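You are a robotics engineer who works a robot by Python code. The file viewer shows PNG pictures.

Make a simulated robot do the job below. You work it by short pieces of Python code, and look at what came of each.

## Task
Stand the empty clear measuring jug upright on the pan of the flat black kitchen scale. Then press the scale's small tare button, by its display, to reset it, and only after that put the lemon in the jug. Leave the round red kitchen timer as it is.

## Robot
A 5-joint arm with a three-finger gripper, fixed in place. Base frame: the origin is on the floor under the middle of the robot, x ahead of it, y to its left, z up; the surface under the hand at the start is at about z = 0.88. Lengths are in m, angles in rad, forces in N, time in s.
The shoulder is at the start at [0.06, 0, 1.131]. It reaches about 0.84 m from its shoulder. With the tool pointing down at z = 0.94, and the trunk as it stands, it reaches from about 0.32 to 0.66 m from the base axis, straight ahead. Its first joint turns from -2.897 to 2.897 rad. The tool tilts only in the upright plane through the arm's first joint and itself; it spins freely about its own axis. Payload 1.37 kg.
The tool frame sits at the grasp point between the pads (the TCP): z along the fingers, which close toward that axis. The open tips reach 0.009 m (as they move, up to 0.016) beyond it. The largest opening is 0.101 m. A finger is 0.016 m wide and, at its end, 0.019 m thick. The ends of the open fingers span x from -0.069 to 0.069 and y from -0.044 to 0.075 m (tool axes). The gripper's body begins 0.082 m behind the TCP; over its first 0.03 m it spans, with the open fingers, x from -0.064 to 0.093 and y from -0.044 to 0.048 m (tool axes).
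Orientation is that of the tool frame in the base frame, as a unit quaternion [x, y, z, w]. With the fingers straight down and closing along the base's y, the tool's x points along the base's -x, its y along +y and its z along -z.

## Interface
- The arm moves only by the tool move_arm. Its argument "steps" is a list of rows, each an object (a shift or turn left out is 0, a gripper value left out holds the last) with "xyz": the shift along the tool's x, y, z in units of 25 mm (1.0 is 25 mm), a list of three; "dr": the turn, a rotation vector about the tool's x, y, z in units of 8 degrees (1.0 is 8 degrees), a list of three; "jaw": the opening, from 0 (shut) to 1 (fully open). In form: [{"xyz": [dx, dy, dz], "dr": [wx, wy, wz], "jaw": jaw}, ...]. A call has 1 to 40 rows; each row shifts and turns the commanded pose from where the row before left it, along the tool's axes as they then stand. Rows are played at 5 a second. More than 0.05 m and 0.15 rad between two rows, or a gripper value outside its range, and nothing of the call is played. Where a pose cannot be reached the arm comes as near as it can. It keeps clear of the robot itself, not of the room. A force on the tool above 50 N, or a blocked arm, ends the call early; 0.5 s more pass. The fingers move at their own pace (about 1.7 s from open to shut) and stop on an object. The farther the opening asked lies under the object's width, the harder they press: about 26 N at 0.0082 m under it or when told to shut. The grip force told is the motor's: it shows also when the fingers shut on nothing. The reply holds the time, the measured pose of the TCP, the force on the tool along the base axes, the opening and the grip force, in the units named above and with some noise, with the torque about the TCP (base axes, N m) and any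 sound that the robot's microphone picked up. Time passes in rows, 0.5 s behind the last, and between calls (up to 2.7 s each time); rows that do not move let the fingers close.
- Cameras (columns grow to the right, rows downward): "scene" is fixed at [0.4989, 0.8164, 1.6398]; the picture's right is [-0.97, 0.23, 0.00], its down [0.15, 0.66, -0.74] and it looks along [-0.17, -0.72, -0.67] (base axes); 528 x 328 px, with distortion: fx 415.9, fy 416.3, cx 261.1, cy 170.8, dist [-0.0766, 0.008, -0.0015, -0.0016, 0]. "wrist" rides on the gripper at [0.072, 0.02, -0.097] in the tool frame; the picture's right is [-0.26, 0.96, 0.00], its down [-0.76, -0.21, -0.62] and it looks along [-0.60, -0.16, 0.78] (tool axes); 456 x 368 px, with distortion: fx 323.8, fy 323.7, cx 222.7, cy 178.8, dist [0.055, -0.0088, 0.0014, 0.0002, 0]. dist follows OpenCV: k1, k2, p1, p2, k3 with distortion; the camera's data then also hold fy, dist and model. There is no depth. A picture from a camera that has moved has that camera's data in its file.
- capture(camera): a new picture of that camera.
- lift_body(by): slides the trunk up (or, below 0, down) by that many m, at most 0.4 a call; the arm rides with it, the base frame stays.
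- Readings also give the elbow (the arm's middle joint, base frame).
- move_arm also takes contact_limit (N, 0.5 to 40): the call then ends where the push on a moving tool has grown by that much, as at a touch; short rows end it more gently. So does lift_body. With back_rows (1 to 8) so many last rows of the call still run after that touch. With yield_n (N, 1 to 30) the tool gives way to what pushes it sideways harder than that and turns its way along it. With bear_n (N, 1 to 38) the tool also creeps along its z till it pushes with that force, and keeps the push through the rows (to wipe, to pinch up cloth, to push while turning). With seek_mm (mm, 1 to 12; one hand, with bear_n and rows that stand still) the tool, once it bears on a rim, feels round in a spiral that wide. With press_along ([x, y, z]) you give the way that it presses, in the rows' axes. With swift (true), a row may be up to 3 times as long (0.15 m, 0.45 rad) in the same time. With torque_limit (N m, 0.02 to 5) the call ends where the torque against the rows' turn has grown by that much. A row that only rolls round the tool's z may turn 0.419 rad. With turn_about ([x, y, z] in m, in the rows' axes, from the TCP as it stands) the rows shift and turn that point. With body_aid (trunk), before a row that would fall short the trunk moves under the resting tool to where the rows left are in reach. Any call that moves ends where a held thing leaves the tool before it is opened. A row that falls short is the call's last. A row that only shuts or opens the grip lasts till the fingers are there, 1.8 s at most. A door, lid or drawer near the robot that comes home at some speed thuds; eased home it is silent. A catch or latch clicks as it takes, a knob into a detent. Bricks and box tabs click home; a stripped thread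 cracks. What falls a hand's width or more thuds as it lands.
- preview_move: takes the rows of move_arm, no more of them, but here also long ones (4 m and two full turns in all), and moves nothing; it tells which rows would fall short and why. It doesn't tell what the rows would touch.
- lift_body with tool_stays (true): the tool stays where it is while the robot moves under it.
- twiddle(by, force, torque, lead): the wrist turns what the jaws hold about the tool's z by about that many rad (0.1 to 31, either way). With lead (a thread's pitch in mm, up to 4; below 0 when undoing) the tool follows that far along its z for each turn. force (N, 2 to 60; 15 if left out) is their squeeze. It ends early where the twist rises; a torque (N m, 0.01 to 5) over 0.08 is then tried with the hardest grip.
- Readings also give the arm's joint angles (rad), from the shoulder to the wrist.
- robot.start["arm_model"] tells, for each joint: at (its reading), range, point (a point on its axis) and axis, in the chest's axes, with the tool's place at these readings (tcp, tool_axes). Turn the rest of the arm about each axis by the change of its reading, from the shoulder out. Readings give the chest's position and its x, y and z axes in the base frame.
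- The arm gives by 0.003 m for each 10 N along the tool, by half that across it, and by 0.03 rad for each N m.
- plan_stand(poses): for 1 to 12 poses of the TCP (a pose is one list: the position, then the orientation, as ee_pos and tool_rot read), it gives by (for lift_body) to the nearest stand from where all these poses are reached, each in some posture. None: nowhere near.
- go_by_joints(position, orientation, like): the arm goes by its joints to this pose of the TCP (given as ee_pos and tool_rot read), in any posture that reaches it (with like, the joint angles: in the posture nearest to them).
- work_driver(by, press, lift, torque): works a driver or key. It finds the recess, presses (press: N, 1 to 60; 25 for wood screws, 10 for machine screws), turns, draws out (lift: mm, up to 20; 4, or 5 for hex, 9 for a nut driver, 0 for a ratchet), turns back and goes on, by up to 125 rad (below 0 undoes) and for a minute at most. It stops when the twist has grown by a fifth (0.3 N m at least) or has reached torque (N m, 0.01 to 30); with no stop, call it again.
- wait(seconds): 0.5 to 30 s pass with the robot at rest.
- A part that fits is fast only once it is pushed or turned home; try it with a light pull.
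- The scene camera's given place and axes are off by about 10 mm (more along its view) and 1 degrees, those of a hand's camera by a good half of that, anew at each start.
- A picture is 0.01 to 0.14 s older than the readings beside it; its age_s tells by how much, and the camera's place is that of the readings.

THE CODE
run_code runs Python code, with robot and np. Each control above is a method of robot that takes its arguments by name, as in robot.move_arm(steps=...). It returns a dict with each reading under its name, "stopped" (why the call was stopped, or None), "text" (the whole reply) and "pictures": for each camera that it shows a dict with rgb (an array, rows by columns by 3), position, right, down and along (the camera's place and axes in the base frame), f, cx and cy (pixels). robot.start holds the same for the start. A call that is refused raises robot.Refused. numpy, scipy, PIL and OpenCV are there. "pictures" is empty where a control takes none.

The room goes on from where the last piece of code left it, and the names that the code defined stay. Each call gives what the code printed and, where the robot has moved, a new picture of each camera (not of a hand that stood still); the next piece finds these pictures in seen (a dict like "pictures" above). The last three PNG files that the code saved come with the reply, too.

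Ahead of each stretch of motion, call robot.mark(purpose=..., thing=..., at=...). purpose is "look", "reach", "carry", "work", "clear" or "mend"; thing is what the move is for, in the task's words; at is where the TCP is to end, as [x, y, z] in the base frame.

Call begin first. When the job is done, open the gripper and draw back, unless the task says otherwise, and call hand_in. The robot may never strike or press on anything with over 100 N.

Request:
begin()

```text
The code runs in /workdir/runs/start0.
clock: 0.0
ee_pos: [0.2434, 0.278, 1.33]
tool_rot: [0.0, 1.0, -0.001, 0.001]
contact_force: [0.0, -0.3, 0.5]
moment: [-0.05, 0.0, -0.01]
opening: 0.0985
grip_force: 0.1
joint angles: [-0.983, 0.161, 0.0, 1.129, 0.0, 1.852, 0.981]
elbow: [0.1101, 0.0747, 1.4601]
trunk travel left (down, up): [-0.53, 0.06]
chest position: [-0.0001, 0.0014, 1.1316]
chest axes: [[1.0, 0.0004, 0.0007], [-0.0004, 1.0, -0.0013], [-0.0007, 0.0013, 1.0]]
at 0 s; pictures: scene, wrist
```

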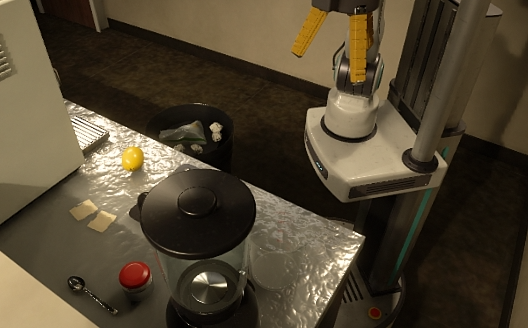

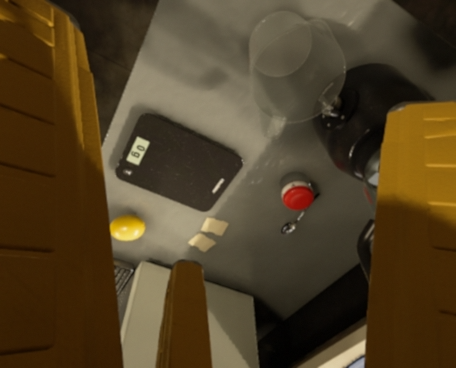

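```python
from PIL import Image
import cv2, json
s=robot.start
for k,v in s.items():
    if k not in('pictures',): print(k,v)
for c,p in s['pictures'].items():
    print(c,{k:v for k,v in p.items() if k!='rgb'})
    im=Image.fromarray(p['rgb']); im.resize((im.width*3,im.height*3),Image.LANCZOS).save(c+'0.png')
```

```text
stopped None
text clock: 0.0
ee_pos: [0.2434, 0.278, 1.33]
tool_rot: [0.0, 1.0, -0.001, 0.001]
contact_force: [0.0, -0.3, 0.5]
moment: [-0.05, 0.0, -0.01]
opening: 0.0985
grip_force: 0.1
joint angles: [-0.983, 0.161, 0.0, 1.129, 0.0, 1.852, 0.981]
elbow: [0.1101, 0.0747, 1.4601]
trunk travel left (down, up): [-0.53, 0.06]
chest position: [-0.0001, 0.0014, 1.1316]
chest axes: [[1.0, 0.0004, 0.0007], [-0.0004, 1.0, -0.0013], [-0.0007, 0.0013, 1.0]]
clock 0.0
ee_pos [0.2434, 0.278, 1.33]
tool_rot [0.0, 1.0, -0.001, 0.001]
contact_force [0.0, -0.3, 0.5]
moment [-0.05, 0.0, -0.01]
opening 0.0985
grip_force 0.1
joint angles [-0.983, 0.161, 0.0, 1.129, 0.0, 1.852, 0.981]
elbow [0.1101, 0.0747, 1.4601]
trunk travel left (down, up) [-0.53, 0.06]
chest position [-0.0001, 0.0014, 1.1316]
chest axes [[1.0, 0.0004, 0.0007], [-0.0004, 1.0, -0.0013], [-0.0007, 0.0013, 1.0]]
arm_model {'at': [-0.98192, 0.16022, 0.0, 1.12958, 0.0, 1.85127, 0.98157], 'range': [[-2.86234, 2.86234], [-1.46608, 2.05949], [0.0, 0.0], [0.03491, 2.56563], [0.0, 0.0], [-2.00713, 2.00713], [-3.00197, 3.00197]], 'point': [[0.0607, -0.0013, -0.1563], [0.0608, -0.0015, 0.0], [0.0698, 0.0118, 0.1001], [0.1101, 0.0716, 0.3279], [0.1497, 0.1308, 0.385], [0.2453, 0.2738, 0.4347], [0.2453, 0.2739, 0.3647]], 'axis': [[-0.0007, 0.0013, -1.0], [-0.8316, 0.5554, 0.0013], [0.0, 0.0, 0.0], [-0.8316, 0.5554, 0.0013], [0.0, 0.0, 0.0], [-0.8316, 0.5554, 0.0013], [-0.0005, 0.0016, -1.0]], 'slides': [False, False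, False, False, False, False, False], 'tcp': [0.2452, 0.2741, 0.1998], 'tool_axes': [[-1.0, -0.0004, 0.0005], [-0.0004, 1.0, 0.0016], [-0.0005, 0.0016, -1.0]]}
scene {'position': array([0.4989, 0.8164, 1.6398]), 'right': array([-0.9736,  0.2281,  0.    ]), 'down': array([ 0.1539,  0.657 , -0.738 ]), 'along': array([-0.1683, -0.7185, -0.6748]), 'f': 415.9, 'cx': 261.1, 'cy': 170.8, 'fy': 416.3, 'dist': array([-0.0766,  0.008 , -0.0015, -0.0016,  0.    ]), 'model': 'radial', 'age_s': 0.096}
wrist {'position': array([0.1694, 0.2986, 1.4254]), 'right': array([ 2.643e-01,  9.645e-01, -8.000e-04]), 'down': array([ 0.7564, -0.2067,  0.6205]), 'along': array([ 0.5983, -0.1646, -0.7842]), 'f': 323.8, 'cx': 222.7, 'cy': 178.8, 'fy': 323.7, 'dist': array([ 0.055 , -0.0088,  0.0014,  0.0002,  0.    ]), 'model': 'radial', 'age_s': 0.097}
at 0 s; pictures: scene0.png, wrist0.png
```

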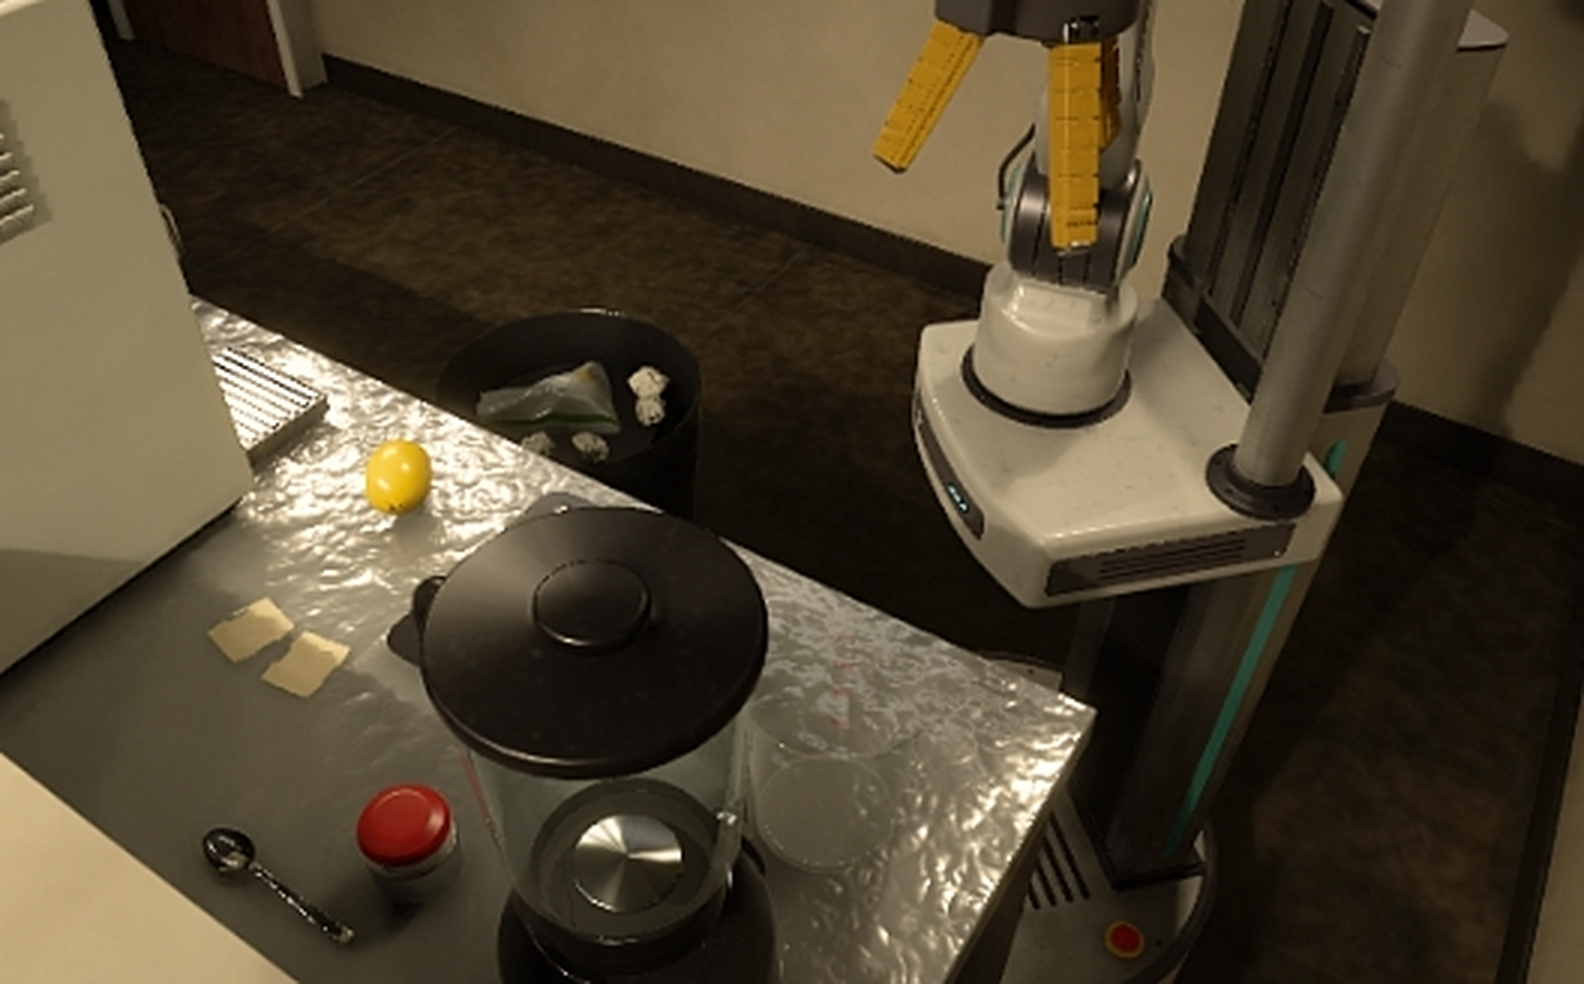

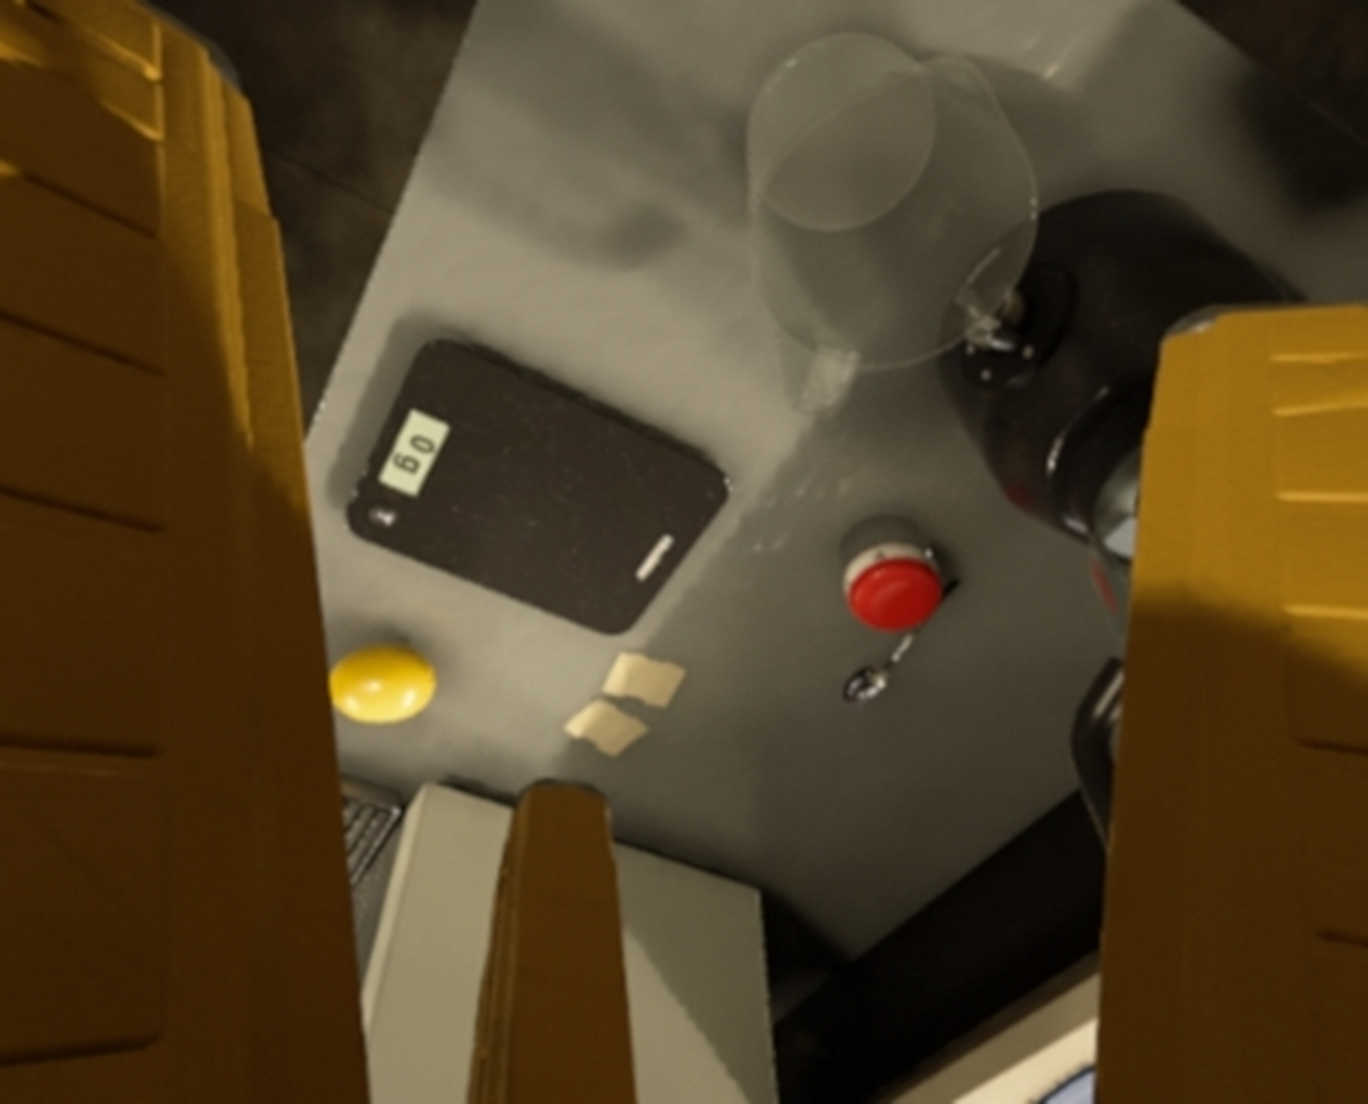

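```python
from scipy.spatial.transform import Rotation as Rot
def K(p): return np.array([[p['f'],0,p['cx']],[0,p.get('fy',p['f']),p['cy']],[0,0,1.]])
def Rc(p): return np.array([p['right'],p['down'],p['along']]).T
def ray(p,u,v):
    x=cv2.undistortPoints(np.array([[[u,v]]],float),K(p),np.array(p['dist']))[0,0]
    d=Rc(p)@np.array([x[0],x[1],1]); return np.array(p['position']),d/np.linalg.norm(d)
def onz(p,u,v,z):
    o,d=ray(p,u,v); return o+d*(z-o[2])/d[2]
def proj(p,P):
    P=np.atleast_2d(np.array(P,float)); q=(P-p['position'])@Rc(p)
    return cv2.projectPoints(q,np.zeros(3),np.zeros(3),K(p),np.array(p['dist']))[0][:,0]
def tri(obs):
    A=np.zeros((3,3));b=np.zeros(3);rs=[]
    for p,u,v in obs:
        o,d=ray(p,u,v);M=np.eye(3)-np.outer(d,d);A+=M;b+=M@o;rs.append((o,M))
    X=np.linalg.solve(A,b); return X,[float(np.linalg.norm(M@(X-o))) for o,M in rs]
def avg(cam,n=8):
    ps=[robot.capture(camera=cam)['pictures'][cam] for i in range(n)]
    p=dict(ps[-1]); p['rgb']=np.mean([q['rgb'].astype(float) for q in ps],0).round().astype(np.uint8)
    for k in('position','right','down','along'): p[k]=np.mean([q[k] for q in ps],0)
    return p
def crop(p,box,sc,name,gain=None,grid=10):
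    x0,y0,x1,y1=box
    a=p['rgb'][y0:y1,x0:x1].astype(float)
    if gain=='auto':
        lo,hi=np.percentile(a,[1,99]); a=(a-lo)/(hi-lo)*255
    elif gain: a=255*(a/255)**gain
    a=np.clip(a,0,255).astype(np.uint8)
    a=cv2.resize(a,None,fx=sc,fy=sc,interpolation=cv2.INTER_CUBIC)
    a=np.ascontiguousarray(a)
    for x in range((x0//grid+1)*grid,x1,grid):
        X=int((x-x0+.5)*sc); cv2.line(a,(X,0),(X,8),(0,255,255),1); cv2.putText(a,str(x),(X-12,20),0,.35,(0,255,255),1)
    for y in range((y0//grid+1)*grid,y1,grid):
        Y=int((y-y0+.5)*sc); cv2.line(a,(0,Y),(8,Y),(0,255,255),1); cv2.putText(a,str(y),(10,Y+4),0,.35,(0,255,255),1)
    if name: Image.fromarray(a).save(name)
    return a
r=robot.capture(camera='scene'); print(r['text'])
S0=avg('scene');W0=avg('wrist')
r=robot.capture(camera='scene'); print(r['text'])
print('lemon',tri([(S0,132.5,158.5),(W0,127.3,227.7)]))
print('timer',tri([(S0,134.3,273.5),(W0,298,198.5)]))
print('paper',tri([(S0,101.8,221),(W0,214.3,226.3)]))
print('paper2',tri([(S0,83.5,209.7),(W0,202,242)]))
print('jug bottom',tri([(S0,274.5,270),(W0,280,43.5)]))
crop(W0,(230,0,370,150),7,'a.png','auto')
crop(S0,(225,185,345,305),8,'b.png','auto')
crop(W0,(100,100,260,260),7,'c.png',0.6)
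```

```text
taken
taken
lemon (array([ 0.6362856 , -0.05512056,  0.92663051]), [0.00821923962900396, 0.008219239629004213])
timer (array([0.62917706, 0.32324604, 0.94938778]), [0.009065425204851393, 0.009065425204851542])
paper (array([0.71253922, 0.12483036, 0.8999185 ]), [0.009280976849568013, 0.009280976849568068])
paper2 (array([0.75741607, 0.080018  , 0.90091755]), [0.009690569889882367, 0.009690569889882353])
jug bottom (array([0.34786653, 0.33879289, 0.89370751]), [0.010720246545456374, 0.010720246545456388])
at 0 s; pictures: a.png, b.png, c.png
```

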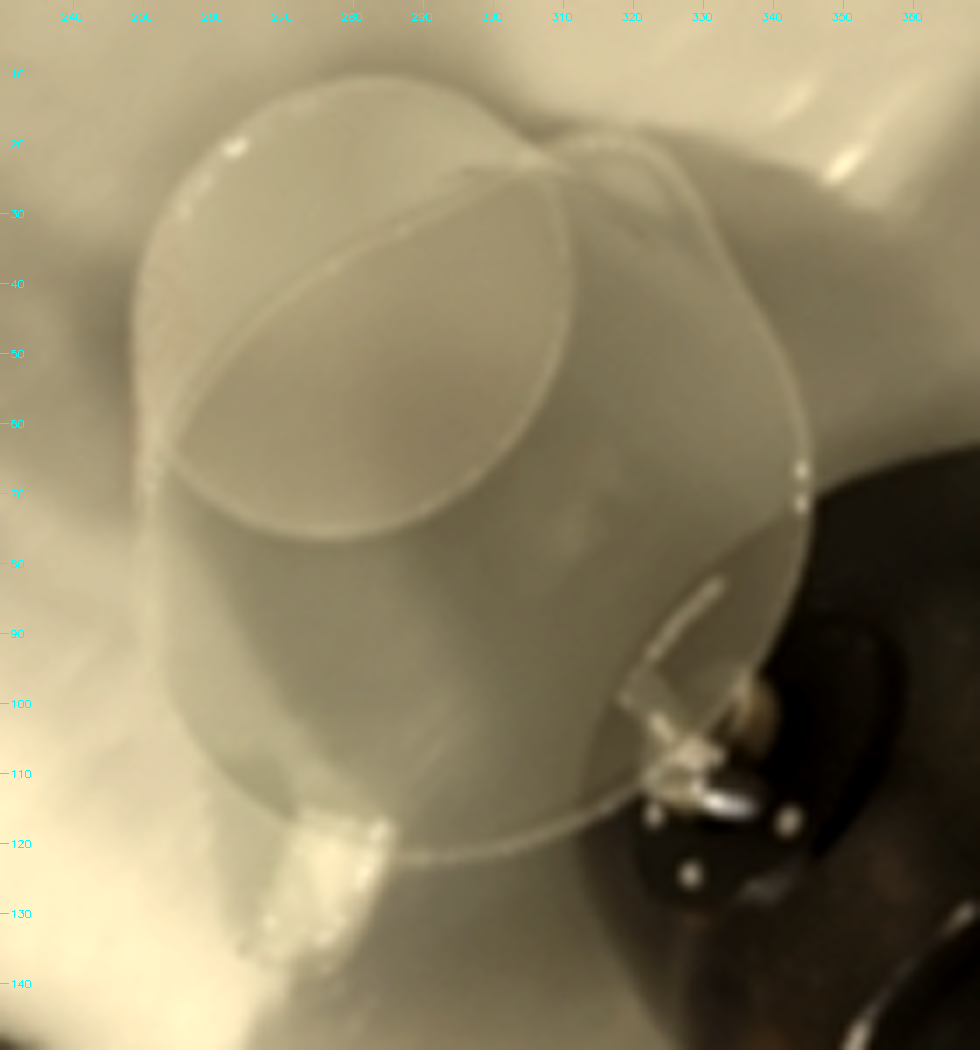

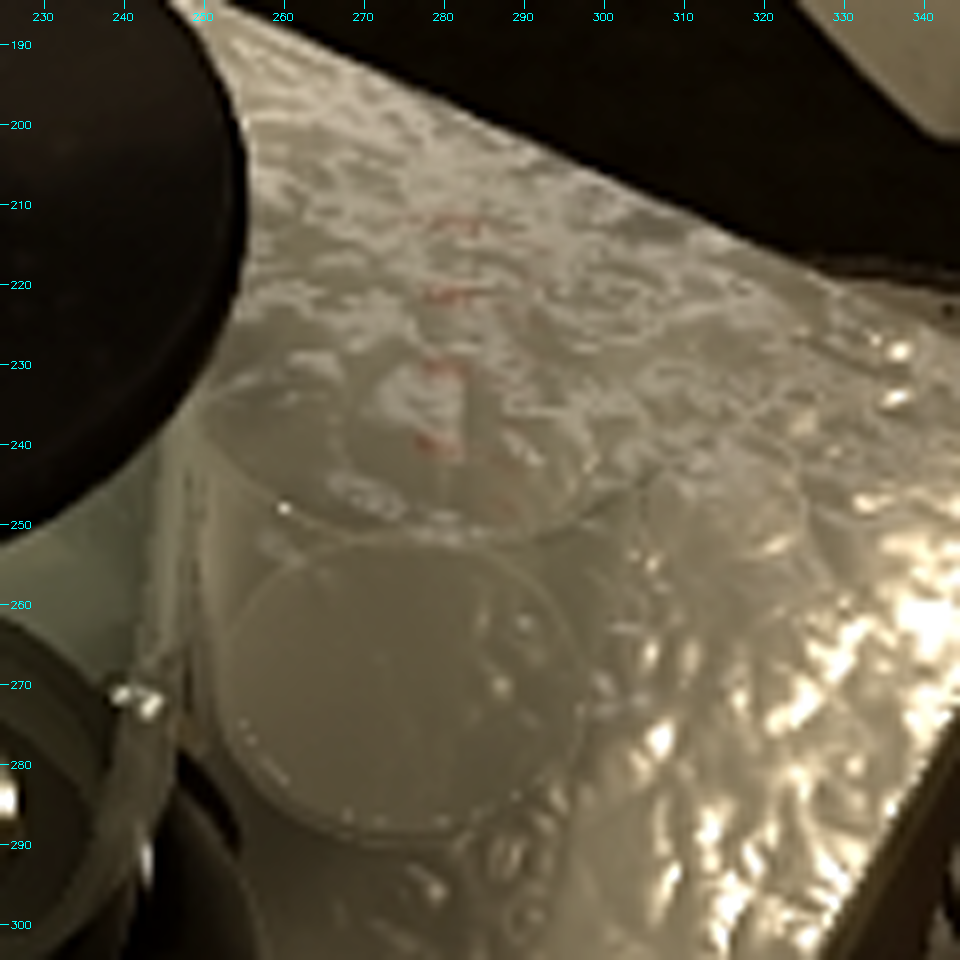

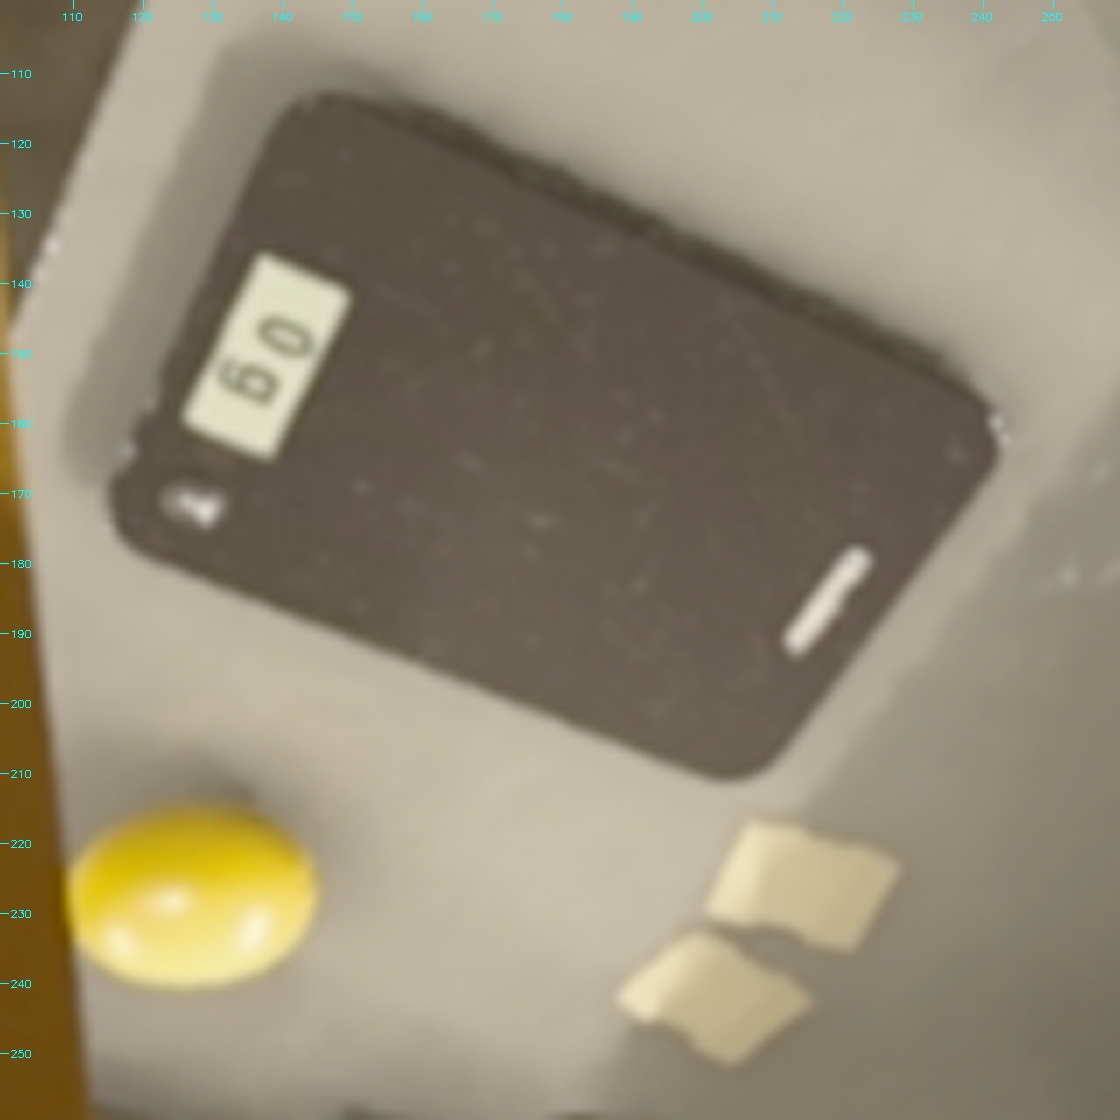

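```python
np.set_printoptions(precision=4,suppress=True)
for n,(u,v),z in [('jugbot',(280,43.5),.884),('sc1',(142,110),.9),('sc2',(246,160),.9),('sc3',(207,214),.9),('sc4',(112,176),.9),('btn',(127,171.5),.9),('disp',(137.5,150),.9),('lemon',(127.3,227.7),.908),('p1',(214.3,226.3),.882),('p2',(202,242),.882),('edge1',(159,0),.88),('edge2',(102,147),.88),('side1',(391,0),.88),('side2',(455,48),.88),('appl',(143,261),.885),('appl2',(253,296),.885)]:
    print(n,onz(W0,u,v,z))
print()
for n,(u,v),z in [('jugbot',(274.5,270),.884),('lemon',(132.5,158.5),.908),('p1',(101.8,221),.882),('p2',(83.5,209.7),.882),('corner',(365,237),.88),('edge',(64,98),.88),('appl',(83,164),.885)]:
    print(n,onz(S0,u,v,z))
for z in(1.15,1.2,1.25,1.3): print('blender lid',z,onz(S0,198,210,z),onz(S0,255,208,z))
for z in(.98,1.02,1.05): print('blade',z,onz(S0,209,286,z))
def sub(box,sc,pts): return [((x/sc-.5+box[0]),(y/sc-.5+box[1])) for x,y in pts]
rimW0=sub((230,0),7,[(160,470),(200,385),(260,315),(335,265),(780,365),(802,470),(800,560),(760,675),(650,785),(540,838),(420,860),(290,820),(200,745),(155,650)])
botW0=sub((230,0),7,[(375,75),(290,95),(200,165),(145,265),(520,140),(565,210),(575,290),(550,390),(480,480),(400,525),(325,540),(240,520),(180,475)])
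def circ(P):
    P=np.array(P)[:,:2];A=np.c_[2*P,np.ones(len(P))];c=np.linalg.lstsq(A,(P**2).sum(1),rcond=None)[0];r=np.sqrt(c[2]+c[0]**2+c[1]**2);return c[:2],r,np.std(np.linalg.norm(P-c[:2],axis=1))
print('bot',circ([onz(W0,u,v,.884) for u,v in botW0]))
for z in(1.0,1.02,1.04,1.06): print(z,circ([onz(W0,u,v,z) for u,v in rimW0]),onz(W0,319,19,z),onz(W0,271,137,z-.01))
crop(S0,(280,0,400,100),9,'a.png',0.7)
crop(S0,(110,130,380,328),5,'b.png',0.6,grid=20)
```

```text
jugbot [0.3416 0.3454 0.884 ]
sc1 [0.3833 0.0919 0.9   ]
sc2 [0.5367 0.2453 0.9   ]
sc3 [0.6588 0.1272 0.9   ]
sc4 [ 0.5034 -0.0279  0.9   ]
btn [0.5009 0.0064 0.9   ]
disp [0.4586 0.0487 0.9   ]
lemon [ 0.6445 -0.0594  0.908 ]
p1 [0.7198 0.1263 0.882 ]
p2 [0.7663 0.0804 0.882 ]
edge1 [0.2352 0.1824 0.88  ]
edge2 [ 0.4449 -0.0251  0.88  ]
side1 [0.3275 0.5107 0.88  ]
side2 [0.4266 0.6103 0.88  ]
appl [ 0.793  -0.0909  0.885 ]
appl2 [1.0299 0.1549 0.885 ]

jugbot [0.3542 0.3251 0.884 ]
lemon [ 0.6445 -0.0901  0.908 ]
p1 [0.7243 0.0967 0.882 ]
p2 [0.771  0.0486 0.882 ]
corner [0.1263 0.2842 0.88  ]
edge [ 0.8812 -0.5043  0.88  ]
appl [ 0.7849 -0.1266  0.885 ]
blender lid 1.15 [0.4951 0.3617 1.15  ] [0.4062 0.378  1.15  ]
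blender lid 1.2 [0.4955 0.4081 1.2   ] [0.4156 0.4227 1.2   ]
blender lid 1.25 [0.4959 0.4545 1.25  ] [0.4251 0.4675 1.25  ]
blender lid 1.3 [0.4963 0.5009 1.3   ] [0.4346 0.5123 1.3   ]
blade 0.98 [0.4969 0.3939 0.98  ]
blade 1.02 [0.4971 0.4195 1.02  ]
blade 1.05 [0.4971 0.4387 1.05  ]
bot (array([0.3448, 0.3445]), np.float64(0.04984185879054748), np.float64(0.00031402506865479084))
1.0 (array([0.357 , 0.3498]), np.float64(0.0626537912734113), np.float64(0.0009317203206137987)) [0.2899 0.3841 1.    ] [0.4415 0.3014 0.99  ]
1.02 (array([0.3482, 0.3474]), np.float64(0.059708149934746185), np.float64(0.0008879158861702823)) [0.2842 0.3801 1.02  ] [0.429  0.3013 1.01  ]
1.04 (array([0.3394, 0.345 ]), np.float64(0.05676250859608281), np.float64(0.000844111451726747)) [0.2785 0.3761 1.04  ] [0.4165 0.3012 1.03  ]
1.06 (array([0.3306, 0.3426]), np.float64(0.053816867257415794), np.float64(0.0008003070172832312)) [0.2729 0.372  1.06  ] [0.404  0.3011 1.05  ]
at 0 s; pictures: a.png, b.png
```

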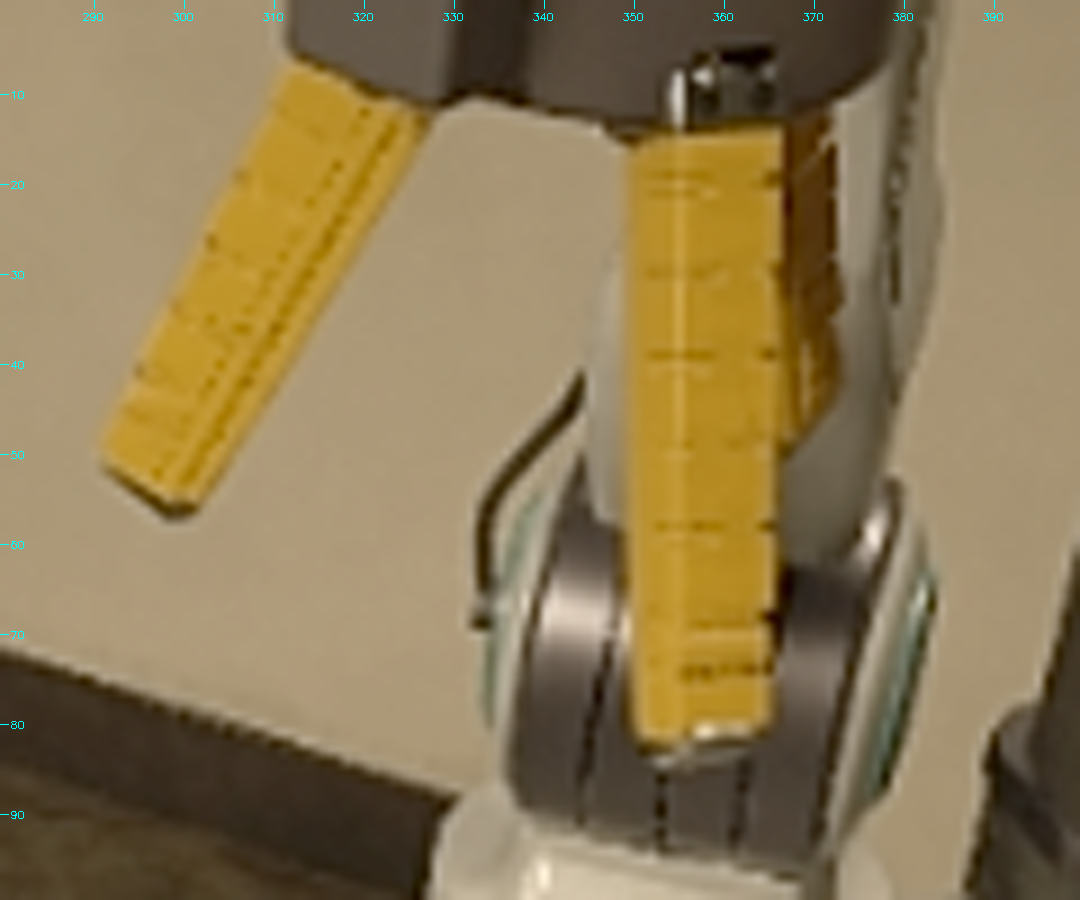

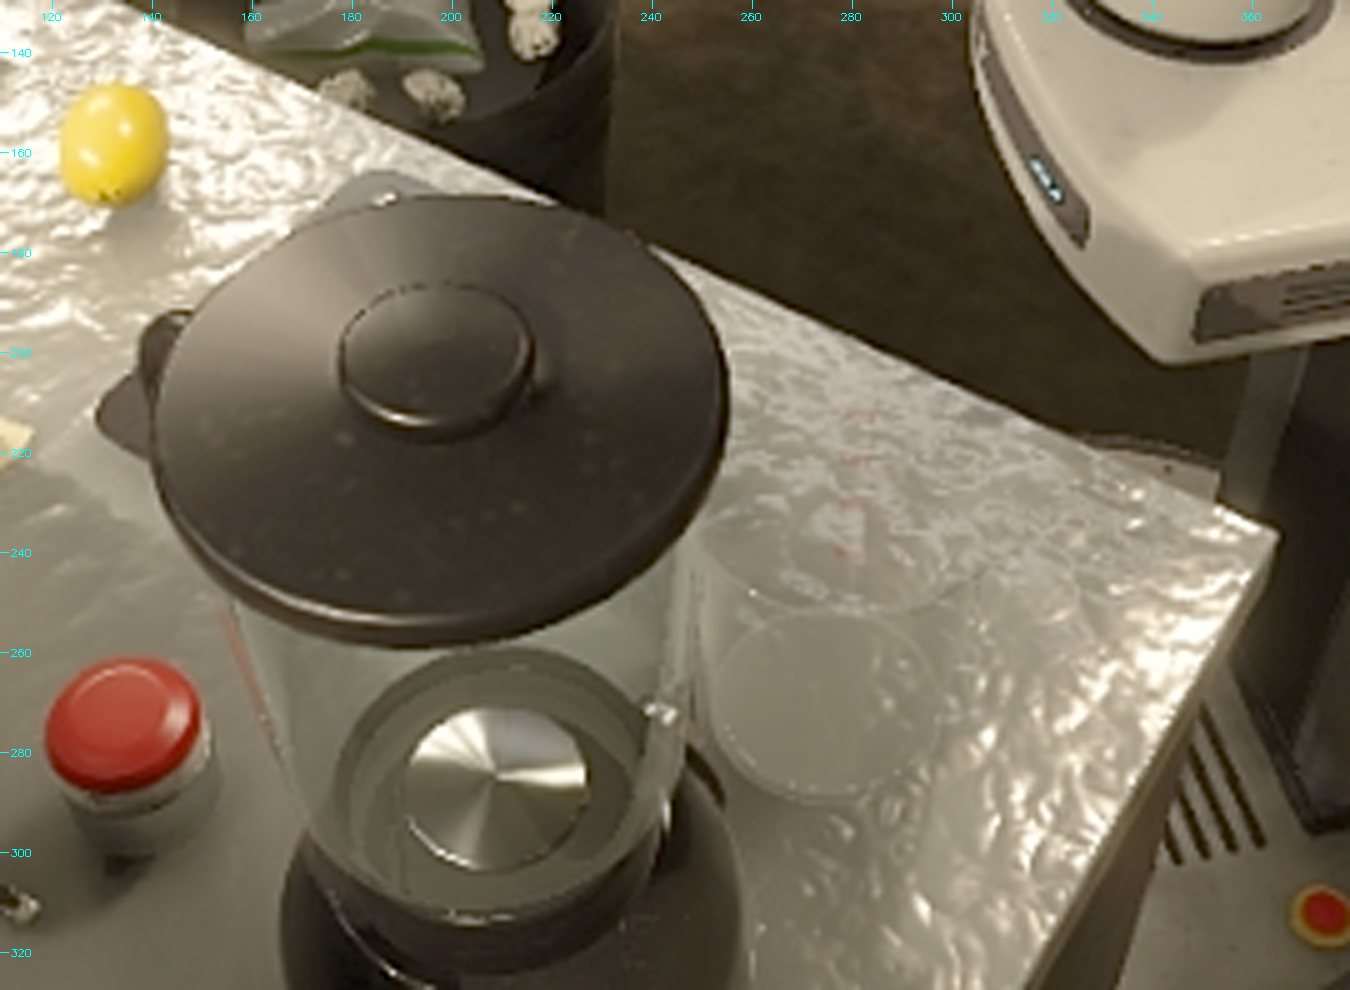

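```python
R0=np.diag([-1.,1,-1]); J1=np.array([0.0607,0.0])
def azim(p): return np.arctan2(p[1]-J1[1],p[0]-J1[0])
def ori(p,yaw,tilt):
    a=azim(p); ax=np.array([np.sin(a),-np.cos(a),0])
    return Rot.from_rotvec(ax*np.radians(tilt)).as_matrix()@Rot.from_euler('z',yaw,degrees=True).as_matrix()@R0
def unori(p,R):
    a=azim(p); z=R[:,2]; tilt=np.degrees(np.arctan2(z[0]*np.cos(a)+z[1]*np.sin(a),-z[2]))
    ax=np.array([np.sin(a),-np.cos(a),0]); M=Rot.from_rotvec(-ax*np.radians(tilt)).as_matrix()@R@R0
    return np.degrees(np.arctan2(M[1,0],M[0,0])),tilt
last=robot.start
def state(r=None):
    r=r or last; p=np.array(r['ee_pos']); R=Rot.from_quat(r['tool_rot']).as_matrix(); return np.r_[p,unori(p,R)]
from scipy.interpolate import PchipInterpolator
def plan(wps,jaw=None,v=0.03,w=6.,start=None,ease=True,jawspan=(0,1)):
    s0=state() if start is None else np.array(start,float)
    W=np.array([s0]+[np.array(x,float) for x in wps])
    d=np.maximum(np.linalg.norm(np.diff(W[:,:3],axis=0),axis=1)/v,np.linalg.norm(np.diff(W[:,3:],axis=0),axis=1)/w)
    t=np.r_[0,np.cumsum(np.maximum(d,1e-3))]; f=PchipInterpolator(t,W,axis=0)
    n=int(np.ceil(t[-1]))+(2 if ease else 0); n=max(n,1)
    sp=np.ones(n)
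    if ease and n>=3:
        sp=np.minimum(1,np.minimum(np.arange(1,n+1),np.arange(n,0,-1))/3.)
    ts=np.r_[0,np.cumsum(sp)]/sp.sum()*t[-1]; X=f(np.clip(ts,0,t[-1])); rows=[]
    for i in range(n):
        Ra=ori(X[i,:3],*X[i,3:]);Rb=ori(X[i+1,:3],*X[i+1,3:])
        row={'xyz':(Ra.T@(X[i+1,:3]-X[i,:3])/.025).tolist(),'dr':(np.degrees(Rot.from_matrix(Ra.T@Rb).as_rotvec())/8).tolist()}
        if jaw is not None and (i+1)/n>jawspan[0]: row['jaw']=float(jaw)
        rows.append(row)
    return rows,X
def go(rows,**k):
    global last
    last=robot.move_arm(steps=rows,**k); print(last['text']); print('state',state()); return last
jc=np.array([0.345,0.343]); a=azim(jc); u=np.array([np.cos(a),np.sin(a)])
g=jc-u*(0.0585+0.005+0.004)
tgt=[g[0],g[1],1.10,np.degrees(a)-90,4]
rows,X=plan([tgt],jaw=0.5)
print(X); print(robot.preview_move(steps=rows)['text'])
robot.mark(purpose='reach',thing='clear measuring jug',at=[float(x) for x in tgt[:3]])
go(rows)
S1=avg('scene');W1=avg('wrist')
crop(W1,(0,0,456,368),3,'a.png',0.7,grid=20);crop(S1,(150,0,450,328),4,'b.png',0.7,grid=20)
```

```text
[[  0.2434   0.278    1.33     0.0001  -0.0328]
 [  0.2458   0.2785   1.3204  -1.6522   0.1352]
 [  0.2507   0.2796   1.3013  -4.9567   0.4713]
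 [  0.258    0.2813   1.2725  -9.9135   0.9754]
 [  0.2653   0.2829   1.2438 -14.8702   1.4795]
 [  0.2727   0.2845   1.215  -19.827    1.9836]
 [  0.28     0.2861   1.1863 -24.7838   2.4877]
 [  0.2873   0.2878   1.1575 -29.7405   2.9918]
 [  0.2946   0.2894   1.1288 -34.6973   3.4959]
 [  0.2995   0.2905   1.1096 -38.0018   3.832 ]
 [  0.3019   0.291    1.1    -39.6541   4.    ]]
every row is in reach
clock: 3.1
ee_pos: [0.3048, 0.2878, 1.1002]
tool_rot: [0.337, 0.941, 0.033, 0.014]
contact_force: [-0.1, -0.2, -0.1]
moment: [-0.04, -0.02, 0.0]
opening: 0.0493
grip_force: 3.2
joint angles: [-0.864, 0.257, 0.0, 1.887, 0.0, 0.927, 1.552]
elbow: [0.1385, 0.0912, 1.4487]
joints allow a turn about the tool's z of: [1.396, -4.538]
trunk travel left (down, up): [-0.53, 0.06]
chest position: [0.0001, 0.0014, 1.1316]
chest axes: [[1.0, 0.0, 0.0005], [0.0, 1.0, -0.0014], [-0.0005, 0.0014, 1.0]]
state [  0.3048   0.2878   1.1002 -39.4018   4.1044]
at 3 s; pictures: scene, wrist, a.png, b.png
```

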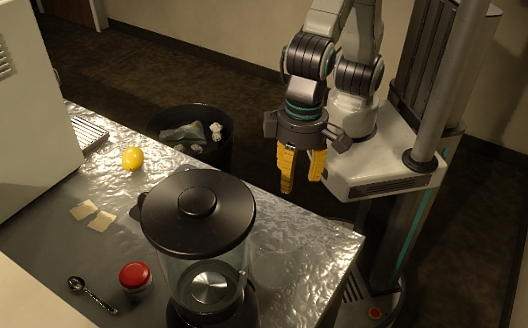

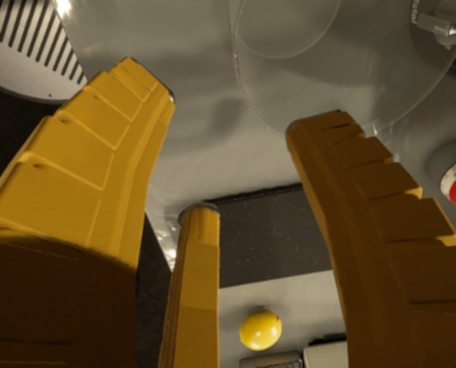

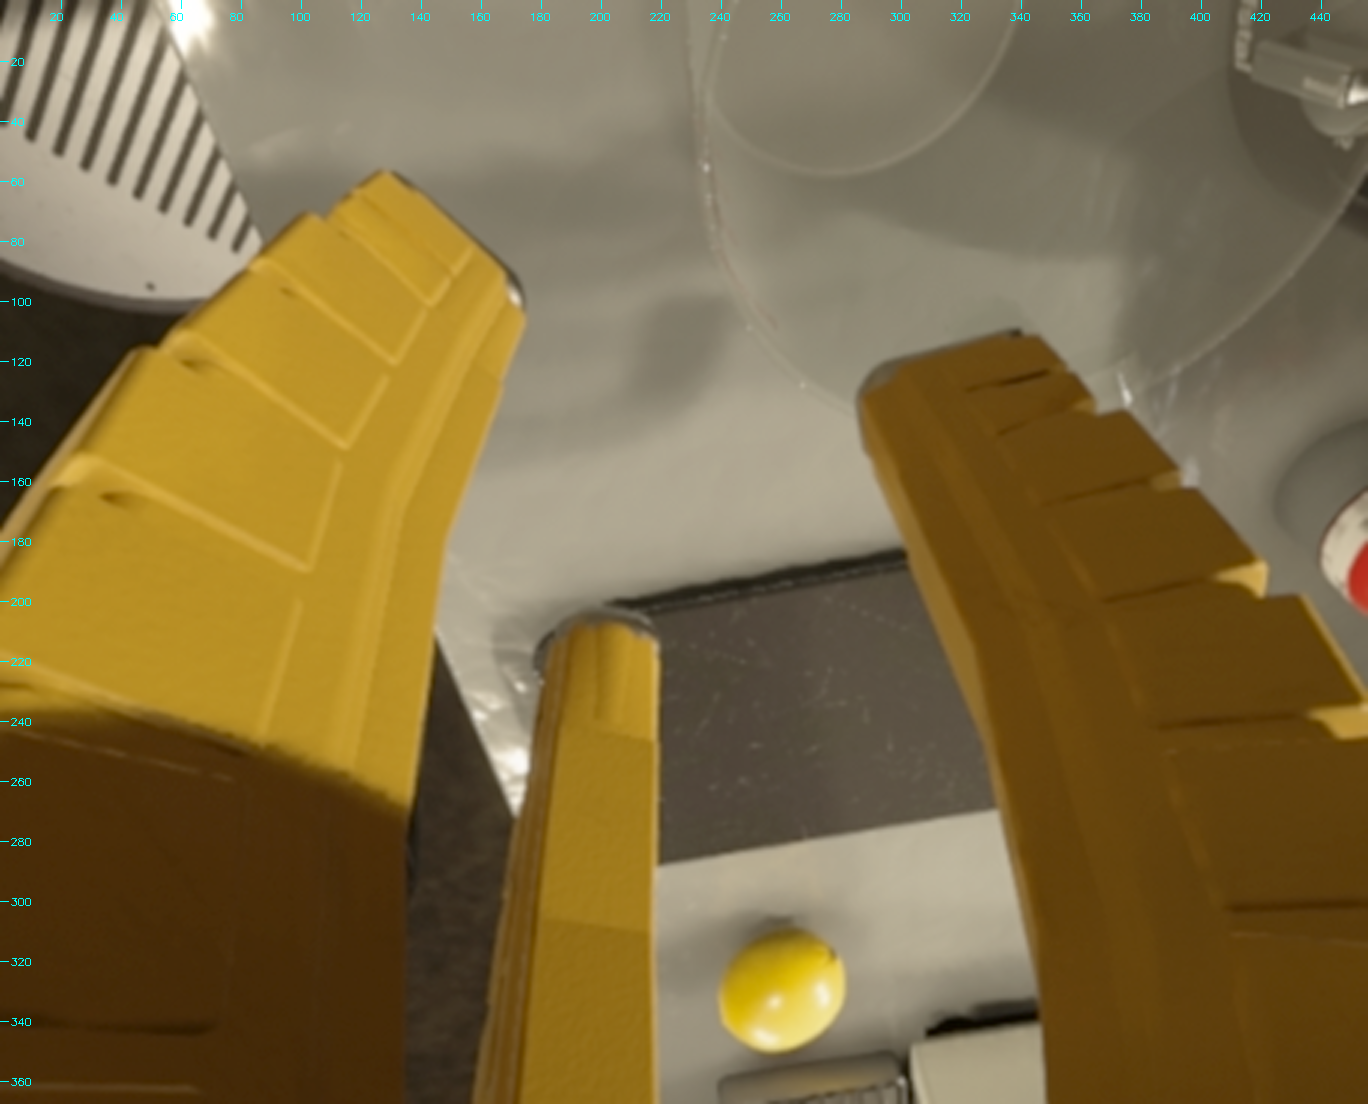

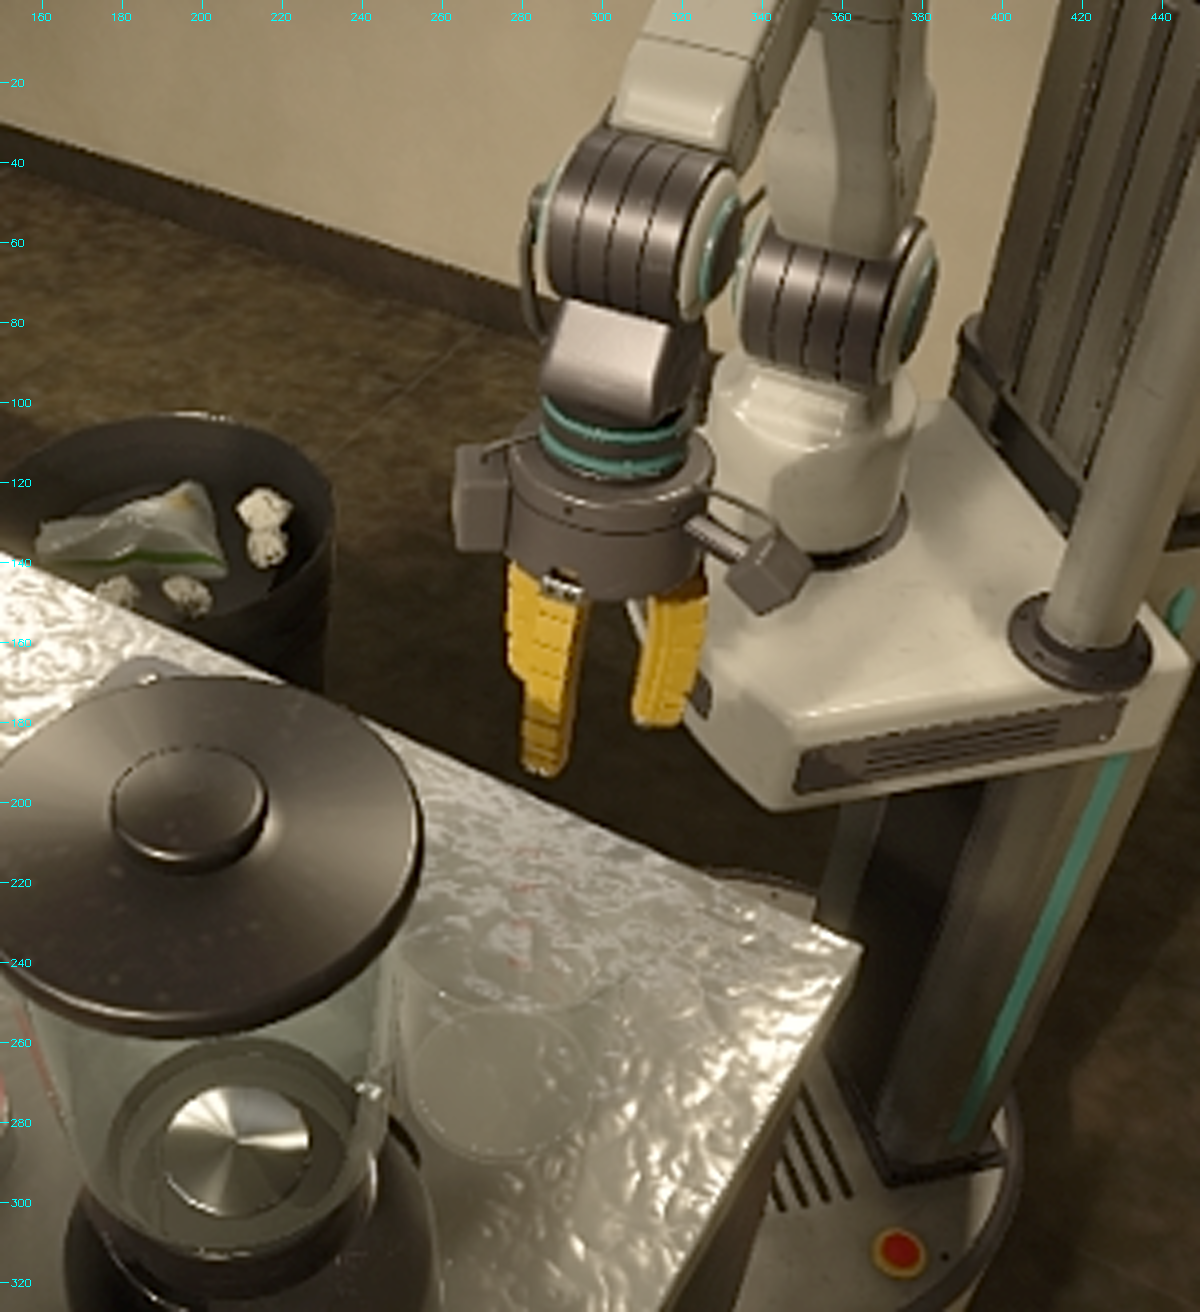

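```python
print({k:v for k,v in W1.items() if k!='rgb'})
crop(W1,(215,0,456,165),6,'a.png','auto')
crop(W1,(200,270,360,368),8,'b.png',0.7)
crop(W0,(100,200,270,310),8,'c.png',0.7)
```

```text
{'position': array([0.2553, 0.3439, 1.1968]), 'right': array([0.8145, 0.5761, 0.0684]), 'down': array([ 0.4243, -0.672 ,  0.607 ]), 'along': array([ 0.3955, -0.4654, -0.7918]), 'f': 323.8, 'cx': 222.7, 'cy': 178.8, 'fy': 323.7, 'dist': array([ 0.055 , -0.0088,  0.0014,  0.0002,  0.    ]), 'model': 'radial', 'age_s': 0.086}
at 3 s; pictures: a.png, b.png, c.png
```

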